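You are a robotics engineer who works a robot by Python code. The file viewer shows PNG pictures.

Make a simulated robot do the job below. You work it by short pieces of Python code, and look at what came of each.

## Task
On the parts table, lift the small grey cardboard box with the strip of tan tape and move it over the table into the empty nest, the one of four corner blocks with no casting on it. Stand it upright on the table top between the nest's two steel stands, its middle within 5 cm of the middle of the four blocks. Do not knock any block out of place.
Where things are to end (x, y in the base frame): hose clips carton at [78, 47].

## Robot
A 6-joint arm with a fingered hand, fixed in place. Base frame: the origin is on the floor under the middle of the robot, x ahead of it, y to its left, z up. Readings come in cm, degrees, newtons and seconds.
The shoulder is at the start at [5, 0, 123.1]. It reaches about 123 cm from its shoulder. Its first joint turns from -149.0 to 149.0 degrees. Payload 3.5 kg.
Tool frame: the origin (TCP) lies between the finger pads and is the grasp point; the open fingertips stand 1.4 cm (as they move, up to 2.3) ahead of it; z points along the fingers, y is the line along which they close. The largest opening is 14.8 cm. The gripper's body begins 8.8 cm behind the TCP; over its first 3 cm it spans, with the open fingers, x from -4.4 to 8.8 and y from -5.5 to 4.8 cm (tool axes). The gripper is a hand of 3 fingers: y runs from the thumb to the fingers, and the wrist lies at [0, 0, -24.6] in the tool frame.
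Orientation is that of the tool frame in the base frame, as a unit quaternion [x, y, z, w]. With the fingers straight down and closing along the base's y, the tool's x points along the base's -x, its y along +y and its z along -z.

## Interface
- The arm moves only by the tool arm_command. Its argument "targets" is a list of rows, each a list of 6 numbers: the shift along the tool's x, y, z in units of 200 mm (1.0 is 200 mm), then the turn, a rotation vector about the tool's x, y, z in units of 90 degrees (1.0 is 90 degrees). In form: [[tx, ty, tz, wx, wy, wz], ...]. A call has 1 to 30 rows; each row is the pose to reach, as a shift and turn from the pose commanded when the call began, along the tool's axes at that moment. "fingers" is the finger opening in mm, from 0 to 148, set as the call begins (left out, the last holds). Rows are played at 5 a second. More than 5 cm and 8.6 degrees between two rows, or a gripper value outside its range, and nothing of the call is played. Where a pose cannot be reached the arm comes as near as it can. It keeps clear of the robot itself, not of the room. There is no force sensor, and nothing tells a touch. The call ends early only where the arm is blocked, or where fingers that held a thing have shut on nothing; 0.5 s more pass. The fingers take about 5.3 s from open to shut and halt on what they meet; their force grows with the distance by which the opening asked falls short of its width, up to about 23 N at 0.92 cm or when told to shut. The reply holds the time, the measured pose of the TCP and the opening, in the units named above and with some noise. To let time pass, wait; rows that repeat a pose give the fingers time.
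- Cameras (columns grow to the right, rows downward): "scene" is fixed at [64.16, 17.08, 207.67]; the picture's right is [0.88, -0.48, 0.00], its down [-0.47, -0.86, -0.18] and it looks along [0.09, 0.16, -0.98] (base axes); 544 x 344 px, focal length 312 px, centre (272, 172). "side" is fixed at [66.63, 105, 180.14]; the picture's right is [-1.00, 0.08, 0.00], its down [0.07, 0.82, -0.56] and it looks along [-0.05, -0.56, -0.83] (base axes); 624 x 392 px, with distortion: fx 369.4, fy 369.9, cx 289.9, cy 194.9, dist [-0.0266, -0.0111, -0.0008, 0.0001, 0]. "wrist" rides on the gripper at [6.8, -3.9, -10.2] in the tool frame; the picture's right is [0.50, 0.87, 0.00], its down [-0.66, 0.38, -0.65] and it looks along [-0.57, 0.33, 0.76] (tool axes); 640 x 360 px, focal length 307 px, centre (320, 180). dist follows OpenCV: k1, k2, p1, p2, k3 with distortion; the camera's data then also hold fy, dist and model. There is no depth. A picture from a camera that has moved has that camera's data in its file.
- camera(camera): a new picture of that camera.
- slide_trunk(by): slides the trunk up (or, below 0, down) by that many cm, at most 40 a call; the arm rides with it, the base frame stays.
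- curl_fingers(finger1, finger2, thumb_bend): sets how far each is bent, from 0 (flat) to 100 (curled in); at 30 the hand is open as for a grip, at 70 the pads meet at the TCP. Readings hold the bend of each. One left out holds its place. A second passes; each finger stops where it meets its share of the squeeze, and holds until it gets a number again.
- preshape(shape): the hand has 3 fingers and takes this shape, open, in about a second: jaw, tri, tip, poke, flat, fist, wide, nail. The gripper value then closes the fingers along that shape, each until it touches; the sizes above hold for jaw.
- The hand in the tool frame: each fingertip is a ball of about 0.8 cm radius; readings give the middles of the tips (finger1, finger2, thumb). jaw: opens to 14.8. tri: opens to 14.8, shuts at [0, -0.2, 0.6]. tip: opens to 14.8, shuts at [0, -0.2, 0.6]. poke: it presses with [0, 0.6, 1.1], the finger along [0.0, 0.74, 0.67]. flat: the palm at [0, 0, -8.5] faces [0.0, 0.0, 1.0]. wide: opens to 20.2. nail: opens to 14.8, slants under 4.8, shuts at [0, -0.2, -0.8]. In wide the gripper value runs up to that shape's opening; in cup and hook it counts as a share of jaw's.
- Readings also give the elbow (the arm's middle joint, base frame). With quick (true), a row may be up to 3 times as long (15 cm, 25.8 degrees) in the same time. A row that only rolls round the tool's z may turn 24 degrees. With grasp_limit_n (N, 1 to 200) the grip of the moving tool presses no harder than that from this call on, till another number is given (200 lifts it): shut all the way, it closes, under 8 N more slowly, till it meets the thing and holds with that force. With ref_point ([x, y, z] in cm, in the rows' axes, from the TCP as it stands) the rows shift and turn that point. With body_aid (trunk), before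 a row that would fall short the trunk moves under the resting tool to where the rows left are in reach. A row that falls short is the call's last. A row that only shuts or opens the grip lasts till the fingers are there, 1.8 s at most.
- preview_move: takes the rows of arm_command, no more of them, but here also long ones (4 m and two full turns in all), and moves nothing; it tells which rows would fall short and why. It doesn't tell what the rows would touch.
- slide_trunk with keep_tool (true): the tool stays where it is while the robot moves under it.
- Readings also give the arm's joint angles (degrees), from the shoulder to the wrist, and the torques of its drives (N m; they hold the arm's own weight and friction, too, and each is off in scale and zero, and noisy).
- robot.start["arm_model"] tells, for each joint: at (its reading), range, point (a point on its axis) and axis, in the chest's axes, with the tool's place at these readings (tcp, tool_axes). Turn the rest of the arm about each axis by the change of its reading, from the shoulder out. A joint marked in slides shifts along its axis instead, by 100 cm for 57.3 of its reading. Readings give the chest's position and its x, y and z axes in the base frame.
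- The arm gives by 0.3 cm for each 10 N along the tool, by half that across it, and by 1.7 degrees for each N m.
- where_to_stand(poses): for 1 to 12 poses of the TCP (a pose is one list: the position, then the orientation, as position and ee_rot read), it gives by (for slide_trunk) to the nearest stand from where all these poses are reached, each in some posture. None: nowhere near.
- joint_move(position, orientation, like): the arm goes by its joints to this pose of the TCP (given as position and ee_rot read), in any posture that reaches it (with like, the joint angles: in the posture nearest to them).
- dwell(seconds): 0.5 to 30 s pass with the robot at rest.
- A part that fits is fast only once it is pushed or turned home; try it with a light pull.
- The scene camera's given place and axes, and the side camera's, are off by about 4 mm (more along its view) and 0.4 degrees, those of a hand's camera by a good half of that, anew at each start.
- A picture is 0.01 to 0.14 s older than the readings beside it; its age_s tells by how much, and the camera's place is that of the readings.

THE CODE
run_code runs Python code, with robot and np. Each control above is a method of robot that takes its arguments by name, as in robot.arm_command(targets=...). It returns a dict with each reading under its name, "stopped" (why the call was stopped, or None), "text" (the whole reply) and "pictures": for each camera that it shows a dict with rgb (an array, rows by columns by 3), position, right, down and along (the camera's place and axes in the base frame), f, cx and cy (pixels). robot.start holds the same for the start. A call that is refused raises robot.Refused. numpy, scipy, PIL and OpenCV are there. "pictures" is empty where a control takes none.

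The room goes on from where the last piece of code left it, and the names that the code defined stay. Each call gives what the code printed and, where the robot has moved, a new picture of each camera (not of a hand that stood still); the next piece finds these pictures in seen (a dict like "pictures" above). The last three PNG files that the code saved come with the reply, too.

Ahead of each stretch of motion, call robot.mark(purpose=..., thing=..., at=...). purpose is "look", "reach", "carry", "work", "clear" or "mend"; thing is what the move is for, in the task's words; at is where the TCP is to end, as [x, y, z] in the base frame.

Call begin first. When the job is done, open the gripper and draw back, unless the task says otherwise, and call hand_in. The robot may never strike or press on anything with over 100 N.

Request:
begin()

```text
The code runs in /workdir/runs/start0.
clock: 0.0
position: [84.96, -23.77, 98.93]
ee_rot: [0.001, 1.0, 0.001, -0.001]
gripper_width: 14.79
shape: jaw
bend: [30.0, 30.0, 30.0]
fingertips: [[7.09, 4.05, 0.57], [-7.06, 4.15, 0.63], [0.0, -8.2, 0.61]]
joint angles: [16.6, 0.0, 10.0, 12.6, 0.0, -90.0, -106.6]
joint torques: [-0.05, 0.0, 0.06, -0.16, -0.03, 0.0, 0.02]
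elbow: [75.54, -21.1, 123.15]
trunk travel left (down, up): [-74.6, 22.4]
chest position: [-0.02, 0.07, 123.4]
chest axes: [[1.0, 0.0003, 0.0], [-0.0003, 1.0, 0.0], [0.0, 0.0, 1.0]]
at 0 s; pictures: scene, wrist, side
```

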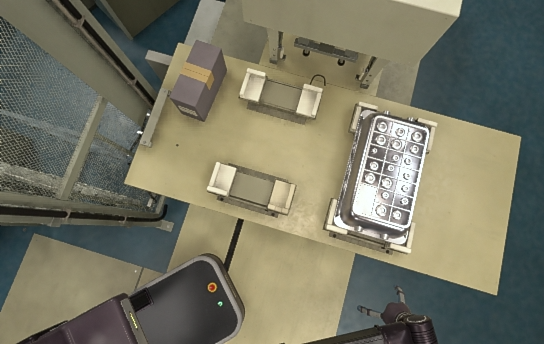

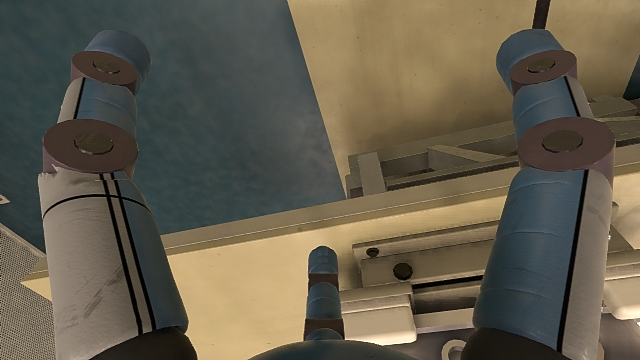

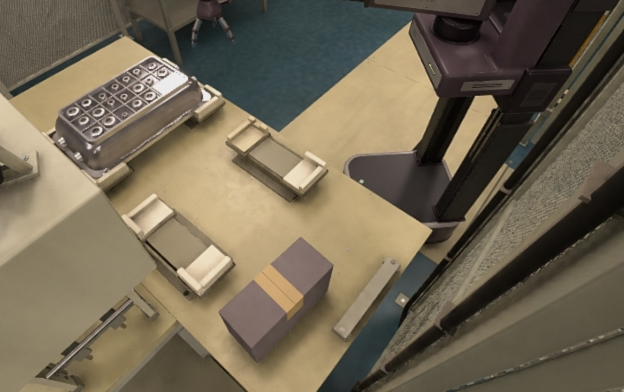

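```python
import numpy as np, cv2
from PIL import Image
s=robot.start
for k,v in s.items():
    if k not in('pictures',): print(k, v)
for k,p in s['pictures'].items():
    print(k,{a:b for a,b in p.items() if a!='rgb'})
for k in ['scene','side']:
    im=s['pictures'][k]['rgb']
    Image.fromarray(im).resize((im.shape[1]*3,im.shape[0]*3),Image.LANCZOS).save(k+'_big.png')
```

```text
stopped None
text clock: 0.0
position: [84.96, -23.77, 98.93]
ee_rot: [0.001, 1.0, 0.001, -0.001]
gripper_width: 14.79
shape: jaw
bend: [30.0, 30.0, 30.0]
fingertips: [[7.09, 4.05, 0.57], [-7.06, 4.15, 0.63], [0.0, -8.2, 0.61]]
joint angles: [16.6, 0.0, 10.0, 12.6, 0.0, -90.0, -106.6]
joint torques: [-0.05, 0.0, 0.06, -0.16, -0.03, 0.0, 0.02]
elbow: [75.54, -21.1, 123.15]
trunk travel left (down, up): [-74.6, 22.4]
chest position: [-0.02, 0.07, 123.4]
chest axes: [[1.0, 0.0003, 0.0], [-0.0003, 1.0, 0.0], [0.0, 0.0, 1.0]]
clock 0.0
position [84.96, -23.77, 98.93]
ee_rot [0.001, 1.0, 0.001, -0.001]
gripper_width 14.79
shape jaw
bend [30.0, 30.0, 30.0]
fingertips [[7.09, 4.05, 0.57], [-7.06, 4.15, 0.63], [0.0, -8.2, 0.61]]
joint angles [16.6, 0.0, 10.0, 12.6, 0.0, -90.0, -106.6]
joint torques [-0.05, 0.0, 0.06, -0.16, -0.03, 0.0, 0.02]
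elbow [75.54, -21.1, 123.15]
trunk travel left (down, up) [-74.6, 22.4]
chest position [-0.02, 0.07, 123.4]
chest axes [[1.0, 0.0003, 0.0], [-0.0003, 1.0, 0.0], [0.0, 0.0, 1.0]]
arm_model {'at': [16.56, 0.0, 9.95, 12.6, -0.01, -90.0, -106.55], 'range': [[-147.0, 147.0], [0.0, 0.0], [0.0, 16.0], [0.0, 16.0], [-164.0, 164.0], [-115.0, 115.0], [-172.0, 172.0]], 'point': [[5.0, 0.0, -11.39], [5.0, 0.0, -0.39], [52.33, -14.07, -0.39], [75.33, -20.91, -0.39], [75.33, -20.91, -0.39], [84.91, -23.76, -0.39], [84.91, -23.76, -6.89]], 'axis': [[0.0, 0.0, -1.0], [0.0, 0.0, 0.0], [0.9586, -0.2849, 0.0], [0.9586, -0.2849, 0.0], [0.9586, -0.2849, 0.0], [-0.2849, -0.9585, 0.0001], [-0.0001, -0.0001, -1.0]], 'slides': [False, False, True, True, False, False, False], 'tcp': [84.91, -23.76, -24.96], 'tool_axes': [[-1.0, 0.0, 0.0001], [0.0, 1.0, -0.0001], [-0.0001, -0.0001, -1.0]]}
scene {'position': array([ 64.16,  17.08, 207.67]), 'right': array([ 0.8783, -0.478 ,  0.    ]), 'down': array([-0.4704, -0.8643, -0.1781]), 'along': array([ 0.0852,  0.1565, -0.984 ]), 'f': 312.2, 'cx': 272.0, 'cy': 172.0, 'age_s': 0.049}
wrist {'position': array([ 78.06, -27.63, 109.15]), 'right': array([-4.993e-01,  8.665e-01, -8.000e-04]), 'down': array([0.6556, 0.3783, 0.6536]), 'along': array([ 0.5666,  0.3258, -0.7569]), 'f': 306.8, 'cx': 320.0, 'cy': 180.0, 'age_s': 0.032}
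side {'position': array([ 66.63, 105.  , 180.14]), 'right': array([-0.9966,  0.0828,  0.    ]), 'down': array([ 0.0683,  0.8226, -0.5645]), 'along': array([-0.0467, -0.5625, -0.8254]), 'f': 369.4, 'cx': 289.9, 'cy': 194.9, 'fy': 369.9, 'dist': array([-0.0266, -0.0111, -0.0008,  0.0001,  0.    ]), 'model': 'radial', 'age_s': 0.047}
at 0 s; pictures: scene_big.png, side_big.png
```

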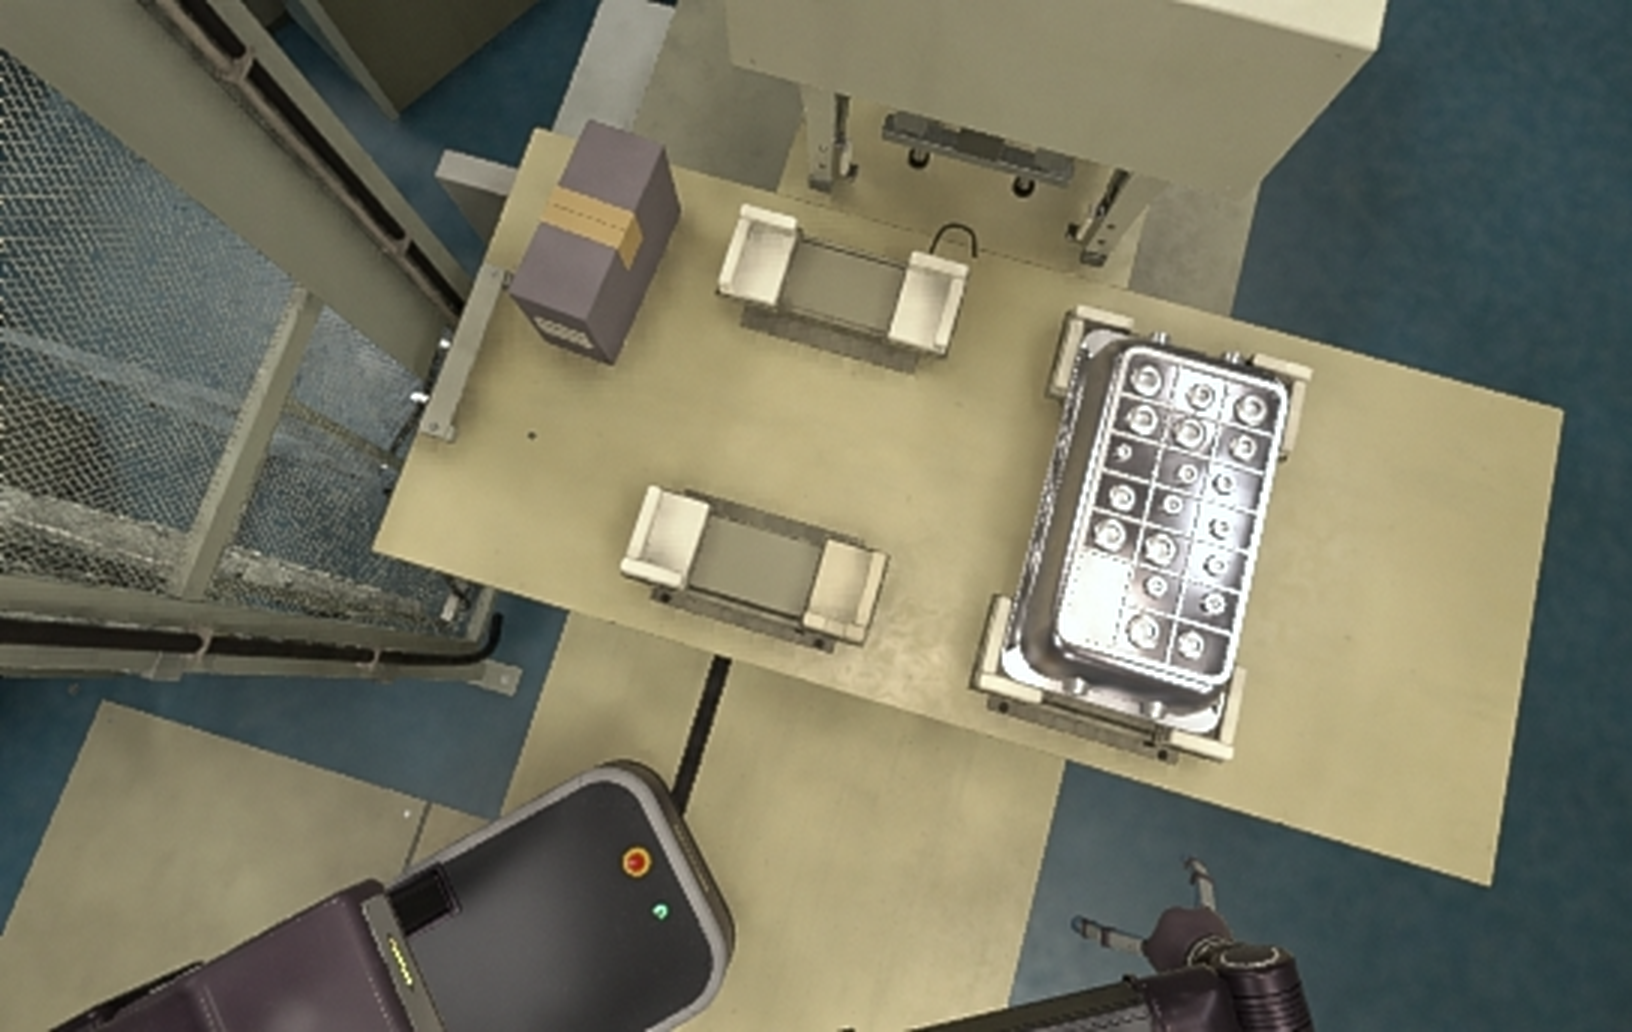

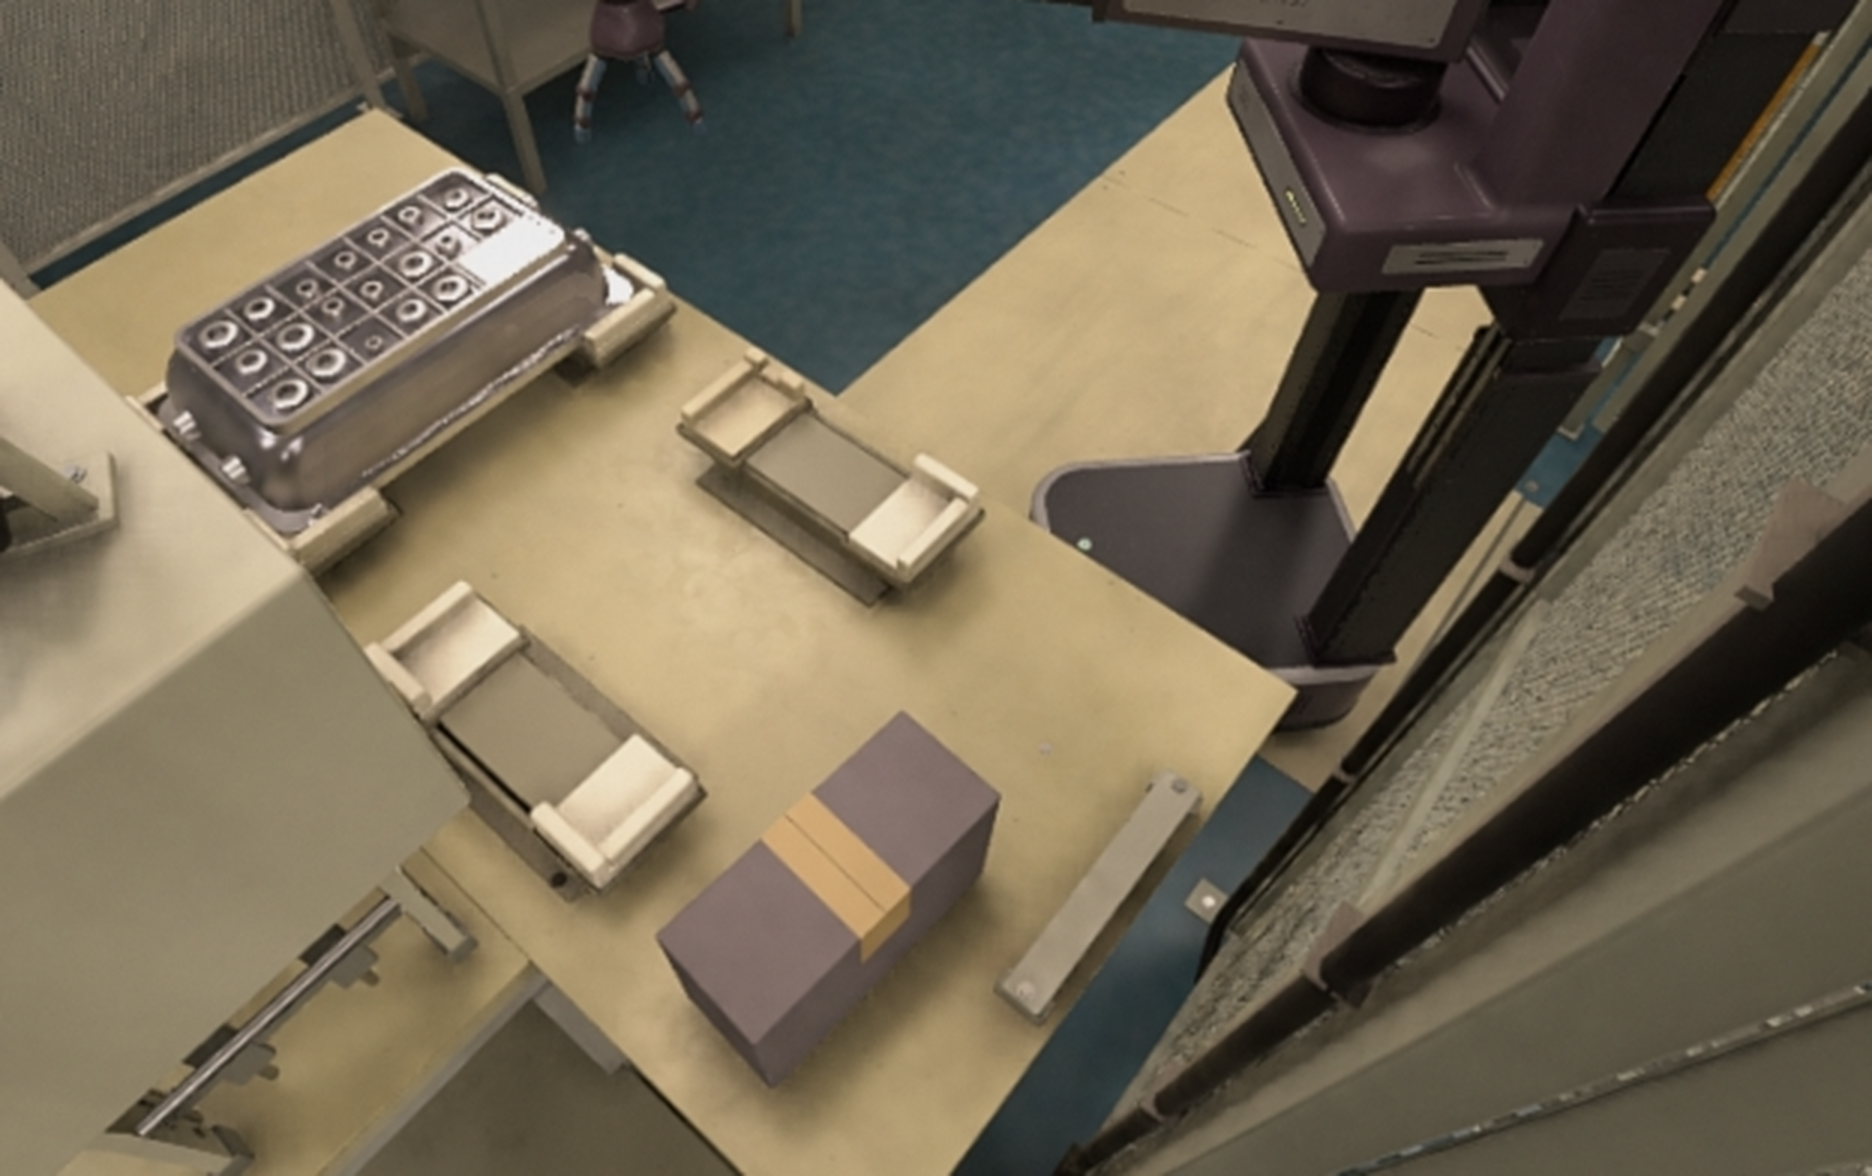

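```python
P=s['pictures']
def ray(c,u,v):
    if 'dist' in c:
        K=np.array([[c['f'],0,c['cx']],[0,c['fy'],c['cy']],[0,0,1]])
        x,y=cv2.undistortPoints(np.array([[[u,v]]],float),K,np.array(c['dist']))[0,0]
    else:
        x=(u-c['cx'])/c['f'];y=(v-c['cy'])/c['f']
    d=x*np.array(c['right'])+y*np.array(c['down'])+np.array(c['along'])
    return np.array(c['position']),d/np.linalg.norm(d)
def proj(c,X):
    X=np.array(X,float)-c['position']
    p=np.array([X@c['right'],X@c['down'],X@c['along']])
    if 'dist' in c:
        K=np.array([[c['f'],0,c['cx']],[0,c['fy'],c['cy']],[0,0,1]])
        return cv2.projectPoints(p[None],np.zeros(3),np.zeros(3),K,np.array(c['dist']))[0][0,0]
    return np.array([c['cx']+c['f']*p[0]/p[2],c['cy']+c['f']*p[1]/p[2]])
def tri(*obs):
    A=np.zeros((3,3));b=np.zeros(3);R=[]
    for c,u,v in obs:
        o,d=ray(c,u,v);M=np.eye(3)-np.outer(d,d);A+=M;b+=M@o;R.append((o,M))
    X=np.linalg.solve(A,b)
    return X.round(2),[round(float(np.linalg.norm(M@(X-o))),2) for o,M in R]
def onz(c,u,v,z):
    o,d=ray(c,u,v);return (o+d*(z-o[2])/d[2]).round(2)
def crop(c,box,sc,name,pts=None):
    im=Image.fromarray(c['rgb']).crop(box);im=im.resize((im.width*sc,im.height*sc),Image.BICUBIC)
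    a=np.array(im)
    if pts is not None:
        for X in pts:
            u,v=proj(c,X);cv2.circle(a,(int((u-box[0])*sc),int((v-box[1])*sc)),3,(255,0,0),-1)
    Image.fromarray(a).save(name)
pairs={'A':((591,120),(752,1047)),'B':((664,146),(656,937)),'C':((587,318),(903,711)),'D':((511,290),(1001,796)),
'tablecorner':((374,550),(1297,689)),'tablecorner2':((1491,885),(375,108)),'dot':((532,435),(1045,748)),'bar1':((435,428),(1180,786)),'bar2':((497,275),(1026,989)),
'n1':((622,567),(978,492)),'n2':((866,632),(755,352)),'n3':((745,205),(597,872)),'n4':((969,266),(368,648))}
for k,(a,b) in pairs.items():
    print(k,tri((P['scene'],a[0]/3,a[1]/3),(P['side'],b[0]/3,b[1]/3)))
crop(P['scene'],(150,25,250,135),10,'a.png')
crop(P['side'],(205,225,350,375),8,'b.png')
```

```text
A (array([ 72.65,  89.  , 105.06]), [0.23, 0.23])
B (array([ 78.83,  81.52, 105.43]), [0.29, 0.29])
C (array([ 60.9 ,  66.11, 105.94]), [0.02, 0.02])
D (array([ 54.62,  73.47, 105.79]), [0.09, 0.09])
tablecorner (array([23.05, 58.68, 90.21]), [0.04, 0.04])
tablecorner2 (array([123.39, -41.28,  91.33]), [0.38, 0.38])
dot (array([47.26, 62.66, 90.27]), [0.13, 0.13])
bar1 (array([37.1 , 68.38, 92.86]), [0.01, 0.01])
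bar2 (array([52.74, 83.75, 92.21]), [0.01, 0.01])
n1 (array([50.87, 39.9 , 98.84]), [0.11, 0.11])
n2 (array([71.8 , 19.67, 99.06]), [0.33, 0.33])
n3 (array([84.91, 73.89, 98.17]), [0.05, 0.05])
n4 (array([105.29,  52.89,  99.26]), [0.11, 0.11])
at 0 s; pictures: a.png, b.png
```

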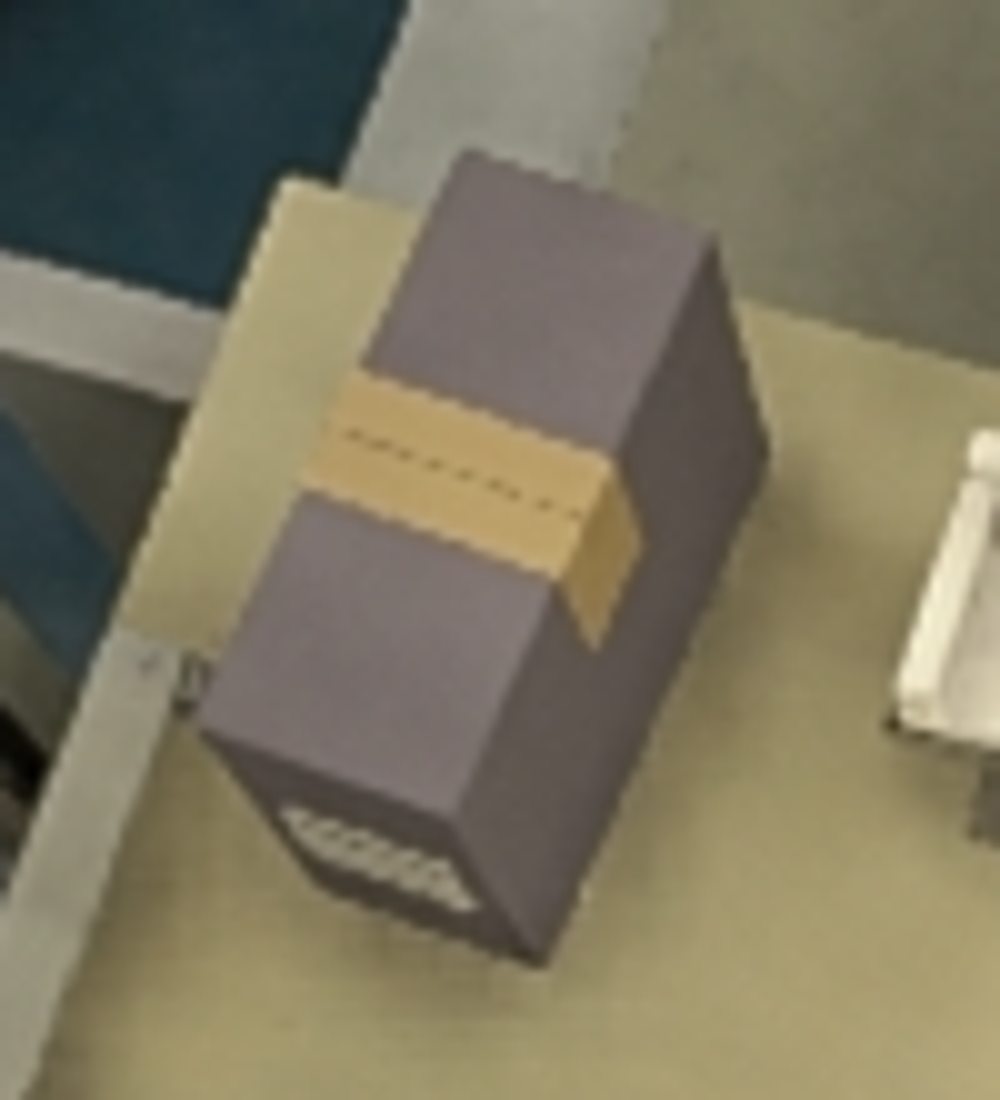

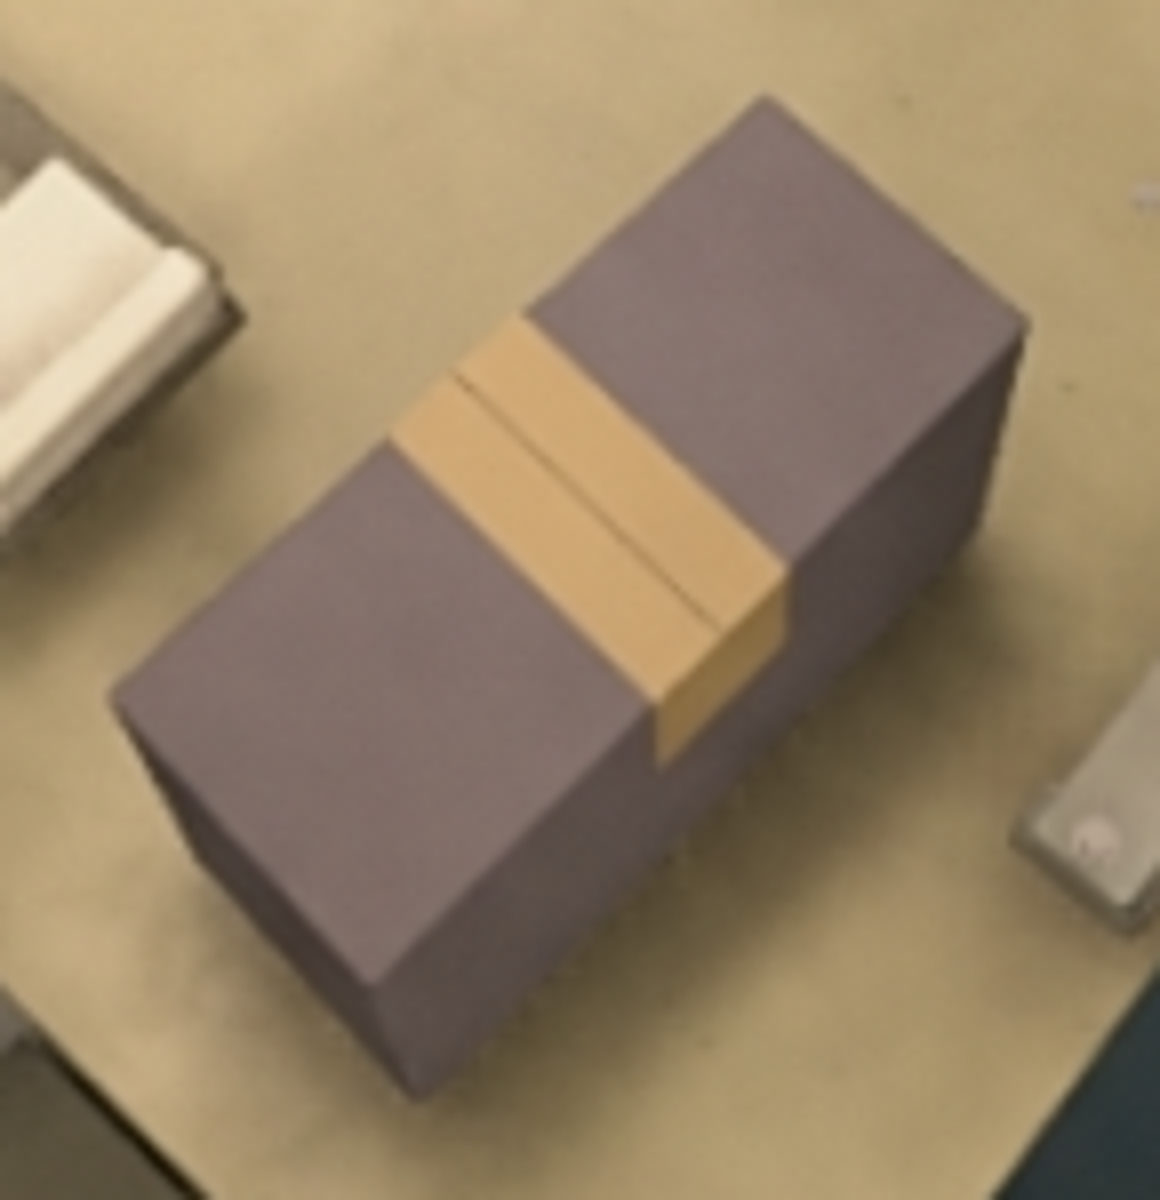

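```python
crop(P['scene'],(195,55,335,225),8,'a.png')
crop(P['side'],(110,105,340,310),6,'b.png')
w=P['wrist'];Image.fromarray(w['rgb']).resize((1600,900),Image.BICUBIC).save('c.png')
```

```text
at 0 s; pictures: a.png, b.png, c.png
```

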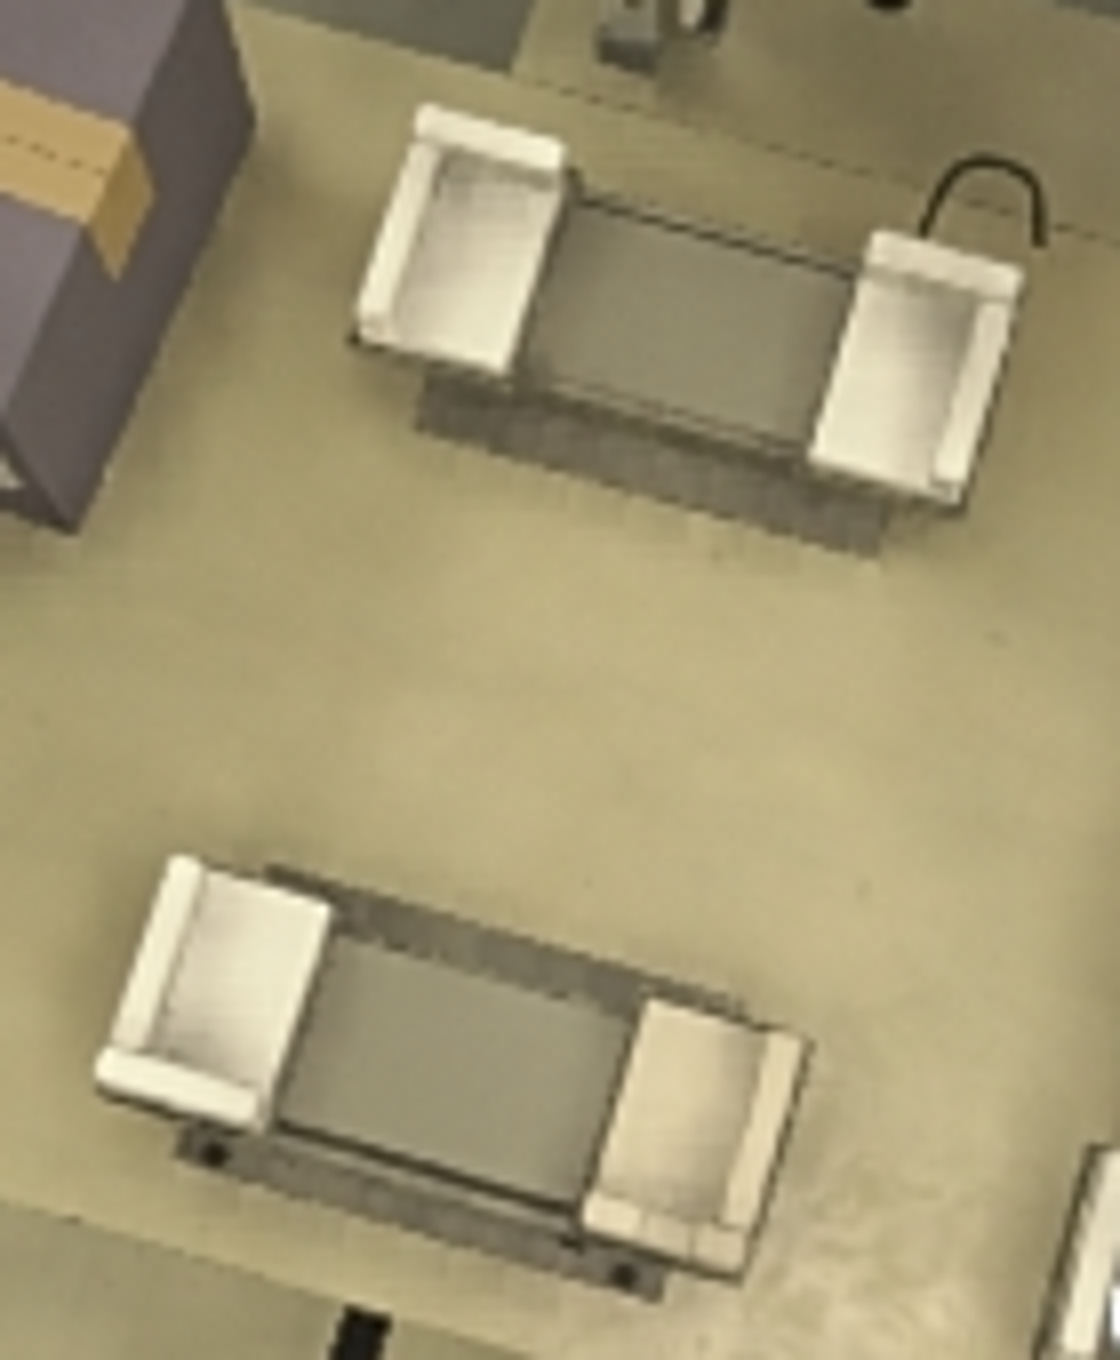

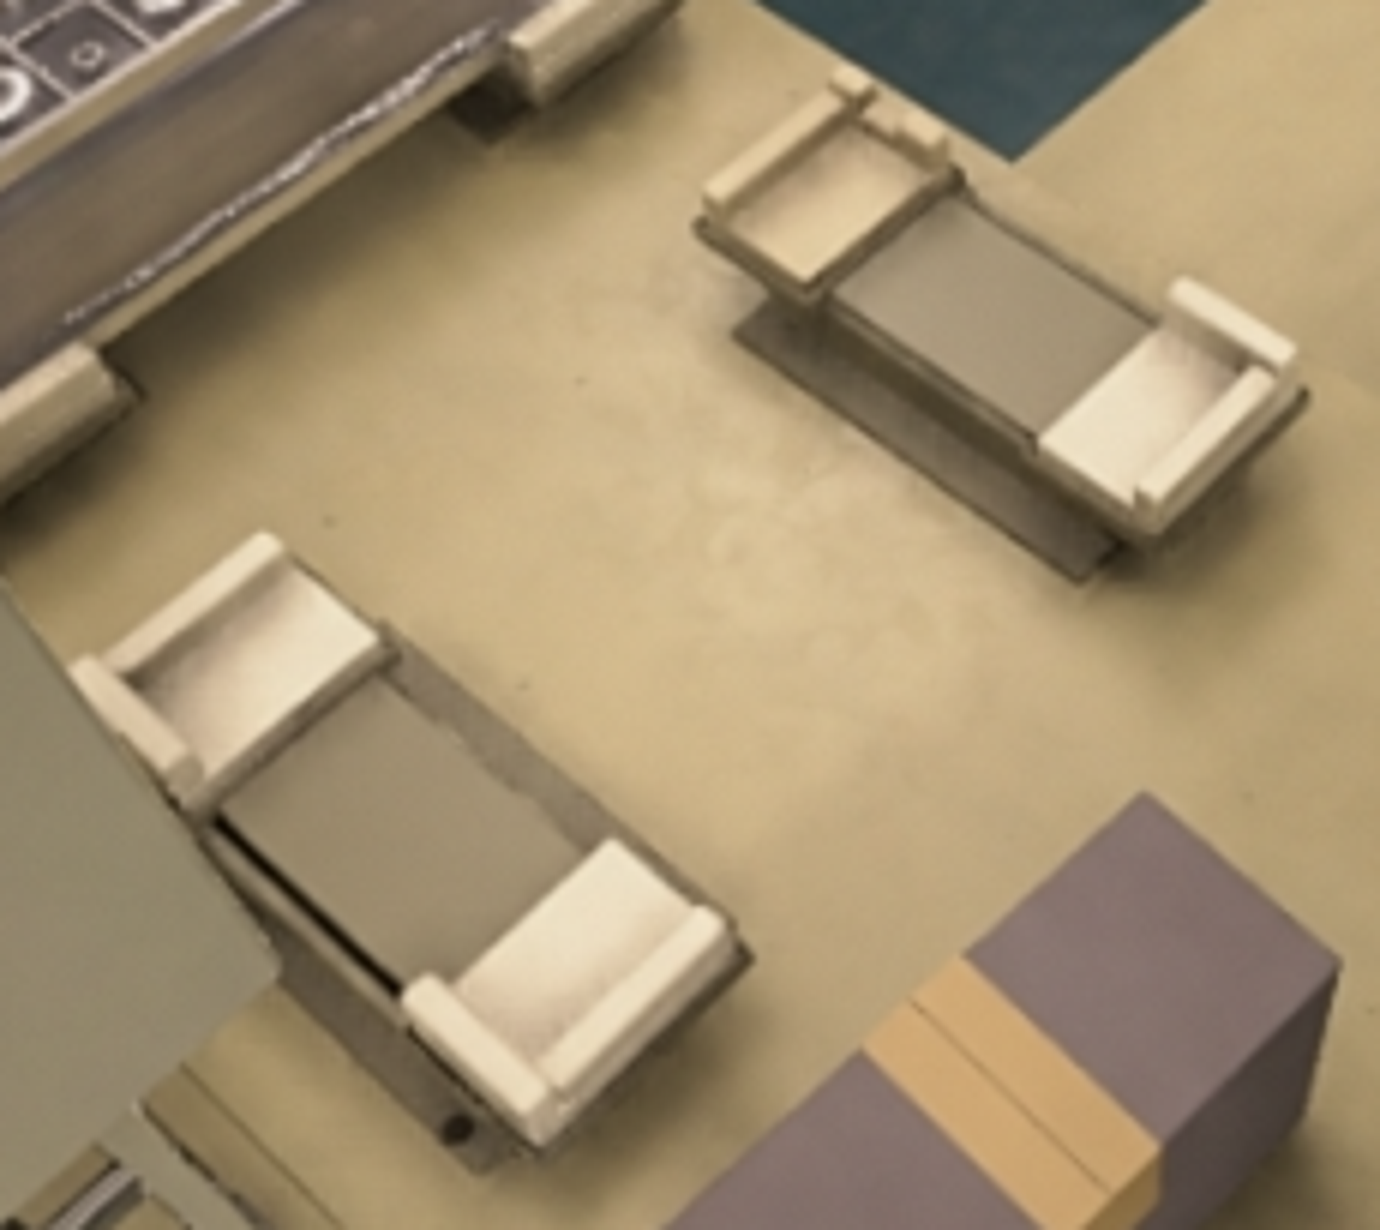

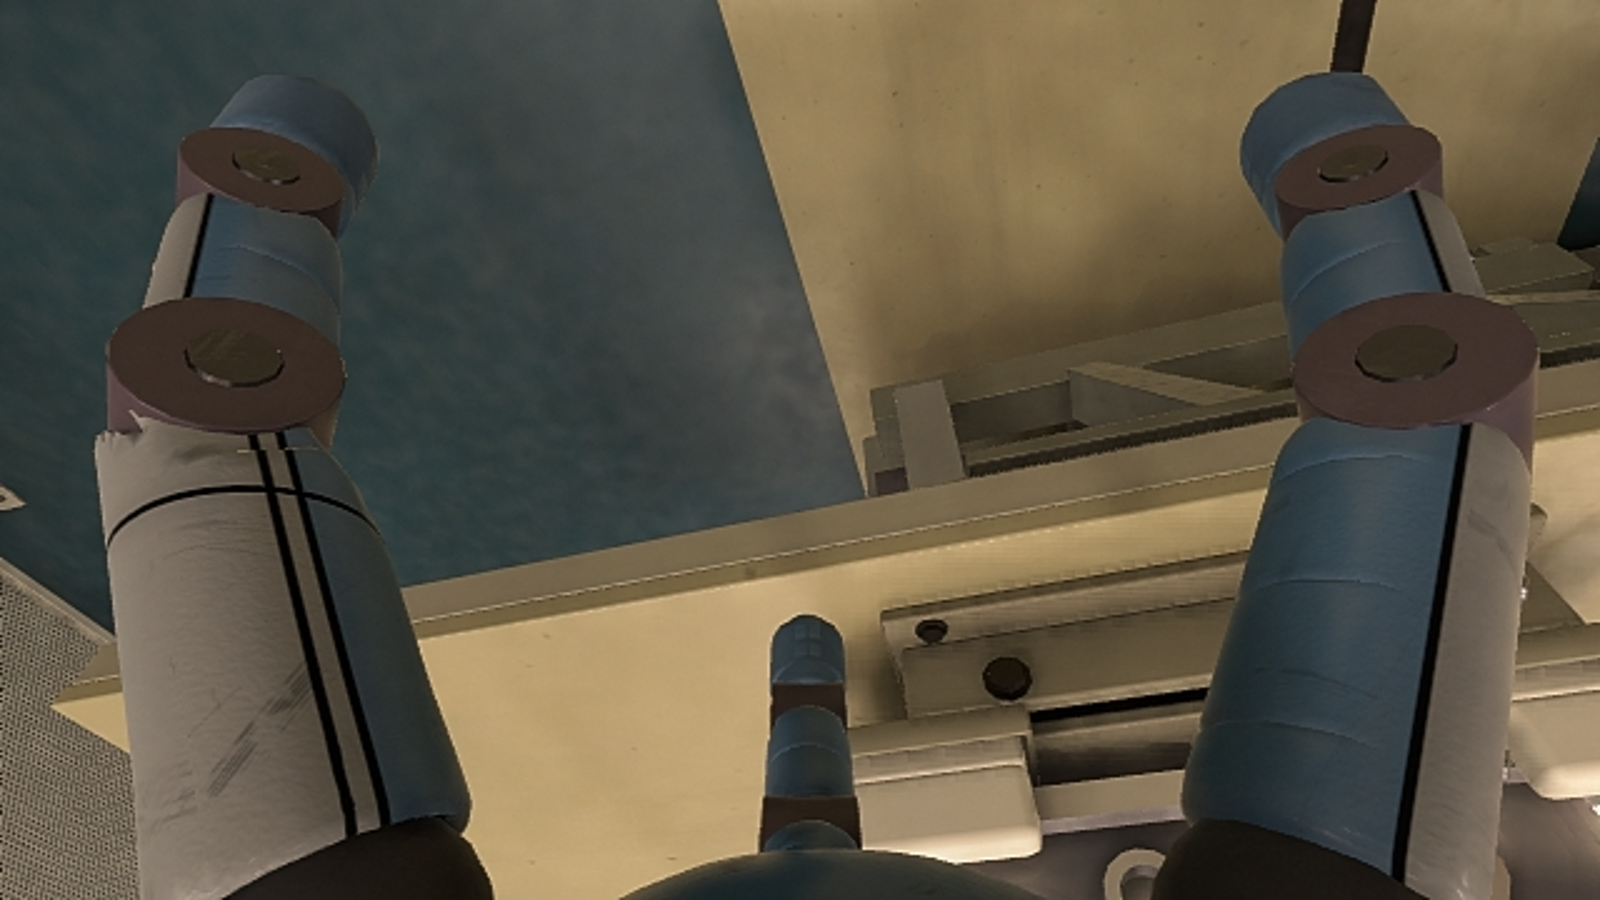

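```python
sc=P['scene'];sd=P['side']
S=lambda u,v:(sc,195+u/8,55+v/8)
D=lambda u,v:(sd,110+u/6,105+v/6)
e1=np.array([np.cos(np.radians(45)),np.sin(np.radians(45)),0]);e2=np.array([-e1[1],e1[0],0]);C0=np.array([78,47,0])
def loc(X): X=np.array(X)-C0;return np.round([X@e1,X@e2,X[2]],1)
for n,a,b in [('near foot L',(270,865),(1082,580)),('near foot R',(745,1003),(732,333)),('far foot R',(877,557),(385,620)),('far blk in L',(500,368),(612,840)),('far blk in R',(812,457),(378,635)),('near blk in L',(330,905),(1040,440)),('near blk in R',(650,998),(803,278))]:
    X,e=tri(S(*a),D(*b));print(n,X,e,loc(X))
# press
X,e=tri((sc,733/3,65/3),(sd,468/3,802/3));print('press low corner',X,e,loc(X))
for z in [130,140,150,160,170]:
    print(z,onz(sd,300/3,565/3,z),loc(onz(sd,300/3,565/3,z)),loc(onz(sc,1378/3,48/3,z)))
# fingers
wc=dict(position=np.array([6.8,-3.9,-10.2]),right=np.array([0.5,0.866,0]),down=np.array([-.6556,.3783,-.6536]),along=np.array([-.5666,.3258,.7569]),f=306.8,cx=320,cy=180)
for u,v in [(266,163),(234,355)]:
    o,d=ray(wc,u/2.5,v/2.5)
    for x in (0.8,0.95,1.1): print((o+d*(x-o[0])/d[0]).round(2))
print(proj(wc,[0,-8.2,.6])*2.5,proj(wc,[-7.1,4.1,.6])*2.5)
crop(sd,(180,0,250,55),16,'a.png')
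crop(sc,(345,275,445,344),12,'b.png')
```

```text
near foot L [61.53 46.57 90.92] [0.12, 0.12] [-12.   11.3  90.9]
near foot R [78.3  29.89 91.09] [0.23, 0.23] [-11.9 -12.3  91.1]
far foot R [94.73 46.12 90.9 ] [0.26, 0.26] [ 11.2 -12.5  90.9]
far blk in L [82.39 61.45 96.21] [0.34, 0.34] [13.3  7.1 96.2]
far blk in R [93.15 50.5  96.35] [0.34, 0.34] [13.2 -8.2 96.4]
near blk in L [63.18 42.21 96.51] [0.1, 0.1] [-13.9   7.1  96.5]
near blk in R [74.01 31.5  96.84] [0.26, 0.26] [-13.8  -8.1  96.8]
press low corner [ 87.44  77.31 119.87] [0.4, 0.4] [ 28.1  14.8 119.9]
130 [ 95.44  66.88 130.  ] [ 26.4   1.7 130. ] [ 39.6 -44.9 130. ]
140 [ 89.7   74.48 140.  ] [ 27.7  11.2 140. ] [ 30.5 -40.5 140. ]
150 [ 83.95  82.08 150.  ] [ 29.   20.6 150. ] [ 21.4 -36.2 150. ]
160 [ 78.2   89.69 160.  ] [ 30.3  30.  160. ] [ 12.3 -31.9 160. ]
170 [ 72.46  97.29 170.  ] [ 31.6  39.5 170. ] [  3.2 -27.6 170. ]
[ 0.8  -7.65 -1.22]
[ 0.95 -7.56 -1.45]
[ 1.1  -7.47 -1.67]
[ 0.8  -6.43 -4.32]
[ 0.95 -6.37 -4.46]
[ 1.1  -6.3  -4.61]
[285.81610433 144.86688606] [799.09555086 658.86032763]
at 0 s; pictures: a.png, b.png
```

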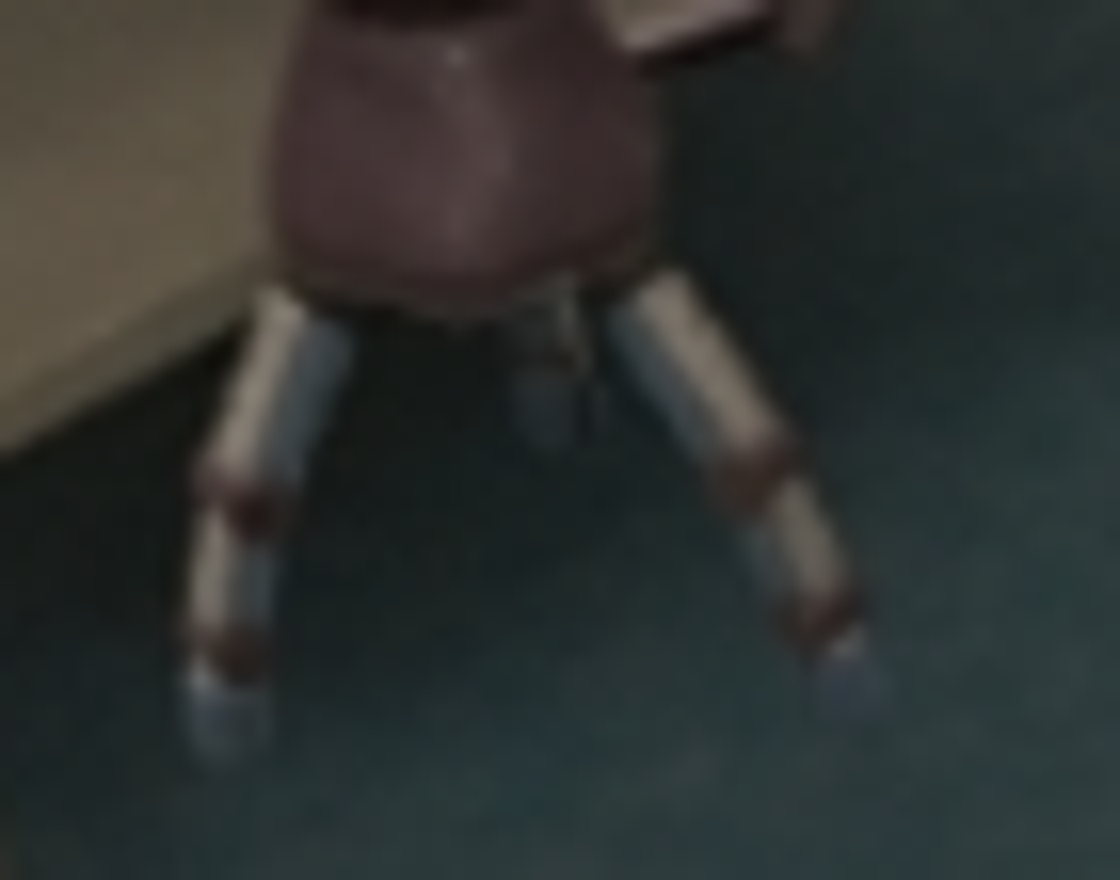

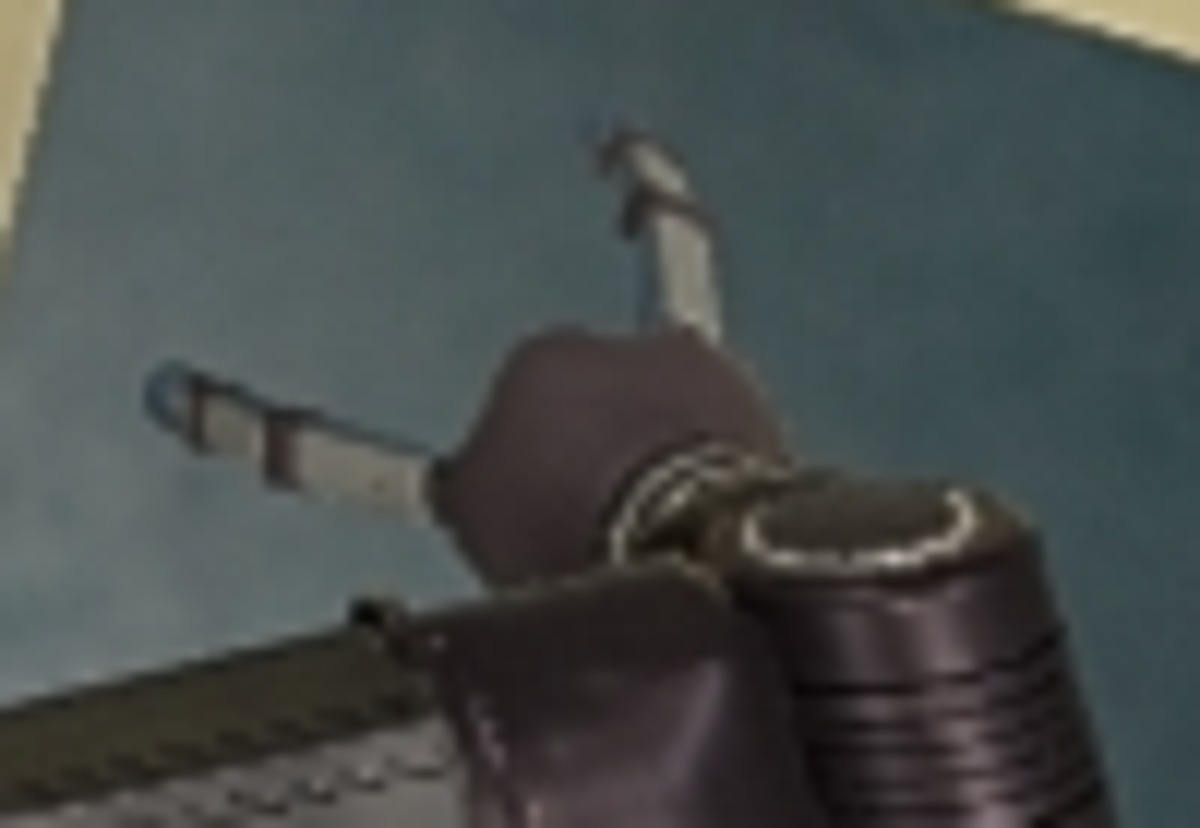

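```python
from scipy.spatial.transform import Rotation as Rot
R0=np.diag([-1.,1,-1])
def Rz(psi): return Rot.from_euler('z',psi,degrees=True).as_matrix()@R0
def rows(p0,psi0,path):
    Ra=Rz(psi0);out=[]
    for p,psi in path:
        t=Ra.T@(np.array(p,float)-p0)/20
        w=Rot.from_matrix(Ra.T@Rz(psi)).as_rotvec(degrees=True)/90
        out.append([float(x) for x in np.r_[t,w]])
    return out
Sb=lambda u,v:(sc,150+u/10,25+v/10)
Db=lambda u,v:(sd,205+u/8,225+v/8)
obs={'A':(Sb(464,146),Db(372,987)),'B':(Sb(716,230),Db(108,697)),'C':(Sb(453,817),Db(766,92)),'D':(Sb(197,722),Db(1030,322))}
K={k:tri(*o) for k,o in obs.items()};print(K)
K={k:v[0] for k,v in K.items()}
bc=np.mean(list(K.values()),0);L=(K['A']+K['B']-K['C']-K['D'])/2;W=(K['A']+K['D']-K['B']-K['C'])/2
print(bc,np.linalg.norm(L),np.linalg.norm(W),np.degrees(np.arctan2(L[1],L[0])),np.degrees(np.arctan2(W[1],W[0]))-90)
p0=np.array(s['position'])
psi=40.7;g=bc+1.9*Rz(psi)[:,1];print(g,np.hypot(g[0]-5,g[1]))
print(robot.preview_move(targets=rows(p0,0,[([85,-23,108],0),([84,-10,115],4),([80,30,115],20),([g[0],g[1],113],psi)]))['text'])
q=lambda psi:[float(x) for x in Rot.from_matrix(Rz(psi)).as_quat()]
print(robot.where_to_stand(poses=[[float(g[0]),float(g[1]),113]+q(psi),[float(g[0]),float(g[1]),104.7]+q(psi),[78,47,117]+q(-45)]))
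```

```text
{'A': (array([ 72.48,  88.98, 105.44]), [0.21, 0.21]), 'B': (array([ 78.91,  81.55, 105.67]), [0.2, 0.2]), 'C': (array([ 60.81,  65.95, 105.89]), [0.11, 0.11]), 'D': (array([ 54.46,  73.42, 105.72]), [0.03, 0.03])}
[ 66.665  77.475 105.68 ] 23.852934829911383 9.817056585351846 40.78368168542915 40.62028981930459
[ 65.42601303  78.91545524 105.68      ] 99.39291788942464
would fall short: row 1, 2, 3, 4 (row 1: the arm can't take that pose from this posture; short by 9.2 cm and 0.0 degrees; no clear posture reaches the last pose from here; with body_aid the robot looks for a place from which the rows are in reach)
fingertips at the last pose, as now bent (base frame): [[57.3, 77.4, 112.0], [68.1, 86.7, 112.0], [70.7, 72.7, 112.0]]
{'stopped': None, 'text': 'by: None', 'by': None, 'pictures': {}}
at 0 s; pictures: scene, wrist, side
```

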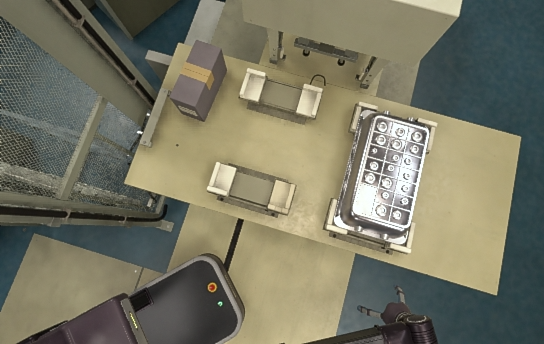

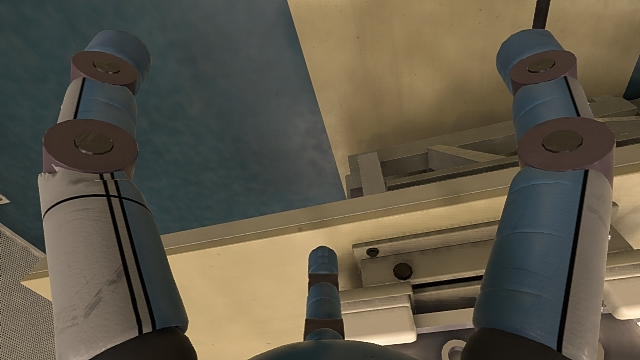

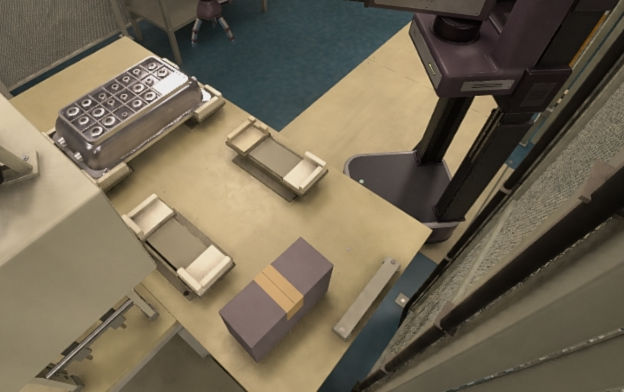

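```python
z0=p0[2]
for path in ([([g[0],g[1],z0],psi)],[([g[0],g[1],z0],psi),([78,47,z0],-45)],[([85,-23.8,z0+1],0)],[([85,-23.8,z0+3],0)],[([85,-23.8,z0-3],0)],[([85,-23.8,z0+6],0)]):
    print(path, robot.preview_move(targets=rows(p0,0,path))['text'],'\n')
for z in (113,104.7):
    print(robot.where_to_stand(poses=[[float(g[0]),float(g[1]),z]+q(psi)]))
# casting top height
print(tri((sc,1143/3,631/3),(sd,487/3,216/3)),tri((sc,1146/3,379/3),(sd,290/3,394/3)),tri((sc,1250/3,408/3),(sd,218/3,333/3)))
print(tri((sc,345+165/12,275+400/12),(sd,180+850/16,690/16)),tri((sc,345+600/12,275+140/12),(sd,180+222/16,730/16)), p0+R0@[7.09,4.1,.6],p0+R0@[-7.09,4.1,.6])
```

```text
[([np.float64(65.42601303272225), np.float64(78.91545523877555), np.float64(98.93)], 40.7)] would fall short: row 1 (row 1: the arm can't take that pose from this posture; short by 27.4 cm and 11.0 degrees; no clear posture reaches the last pose from here; with body_aid the robot looks for a place from which the rows are in reach)
fingertips at the last pose, as now bent (base frame): [[57.3, 77.4, 97.9], [68.1, 86.7, 97.9], [70.7, 72.7, 97.9]] 

[([np.float64(65.42601303272225), np.float64(78.91545523877555), np.float64(98.93)], 40.7), ([78, 47, np.float64(98.93)], -45)] would fall short: row 1 (row 1: the arm can't take that pose from this posture; short by 27.4 cm and 11.0 degrees; another posture of the arm reaches the last pose; with body_aid the robot looks for a place from which the rows are in reach)
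fingertips at the last pose, as now bent (base frame): [[75.8, 54.9, 97.9], [85.9, 44.9, 97.9], [72.2, 41.2, 97.9]] 

[([85, -23.8, np.float64(99.93)], 0)] would fall short: row 1 (row 1: the arm can't take that pose from this posture; short by 1.0 cm and 0.0 degrees; no clear posture reaches the last pose from here; with body_aid the robot looks for a place from which the rows are in reach)
fingertips at the last pose, as now bent (base frame): [[77.8, -19.7, 99.0], [92.0, -19.7, 98.9], [84.9, -32.0, 99.0]] 

[([85, -23.8, np.float64(101.93)], 0)] would fall short: row 1 (row 1: the arm can't take that pose from this posture; short by 3.0 cm and 0.0 degrees; no clear posture reaches the last pose from here; with body_aid the robot looks for a place from which the rows are in reach)
fingertips at the last pose, as now bent (base frame): [[77.8, -19.7, 101.0], [92.0, -19.7, 100.9], [84.9, -32.0, 101.0]] 

[([85, -23.8, np.float64(95.93)], 0)] would fall short: row 1 (row 1: the arm can't take that pose from this posture; short by 3.0 cm and 0.0 degrees; no clear posture reaches the last pose from here; with body_aid the robot looks for a place from which the rows are in reach)
fingertips at the last pose, as now bent (base frame): [[77.8, -19.7, 95.0], [92.0, -19.7, 94.9], [84.9, -32.0, 95.0]] 

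[([85, -23.8, np.float64(104.93)], 0)] would fall short: row 1 (row 1: the arm can't take that pose from this posture; short by 6.0 cm and 0.0 degrees; no clear posture reaches the last pose from here; with body_aid the robot looks for a place from which the rows are in reach)
fingertips at the last pose, as now bent (base frame): [[77.8, -19.7, 104.0], [92.0, -19.7, 103.9], [84.9, -32.0, 104.0]] 

{'stopped': None, 'text': 'by: None', 'by': None, 'pictures': {}}
{'stopped': None, 'text': 'by: None', 'by': None, 'pictures': {}}
(array([ 98.07,   5.42, 106.83]), [0.4, 0.4]) (array([113.58,  29.25, 106.4 ]), [0.38, 0.38]) (array([122.  ,  20.8 , 106.74]), [0.52, 0.52])
(array([ 77.04, -18.86,  99.82]), [0.3, 0.3]) (array([ 91.29, -18.91,  99.57]), [0.49, 0.49]) [ 77.87 -19.67  98.33] [ 92.05 -19.67  98.33]
at 0 s; pictures: scene, wrist, side
```

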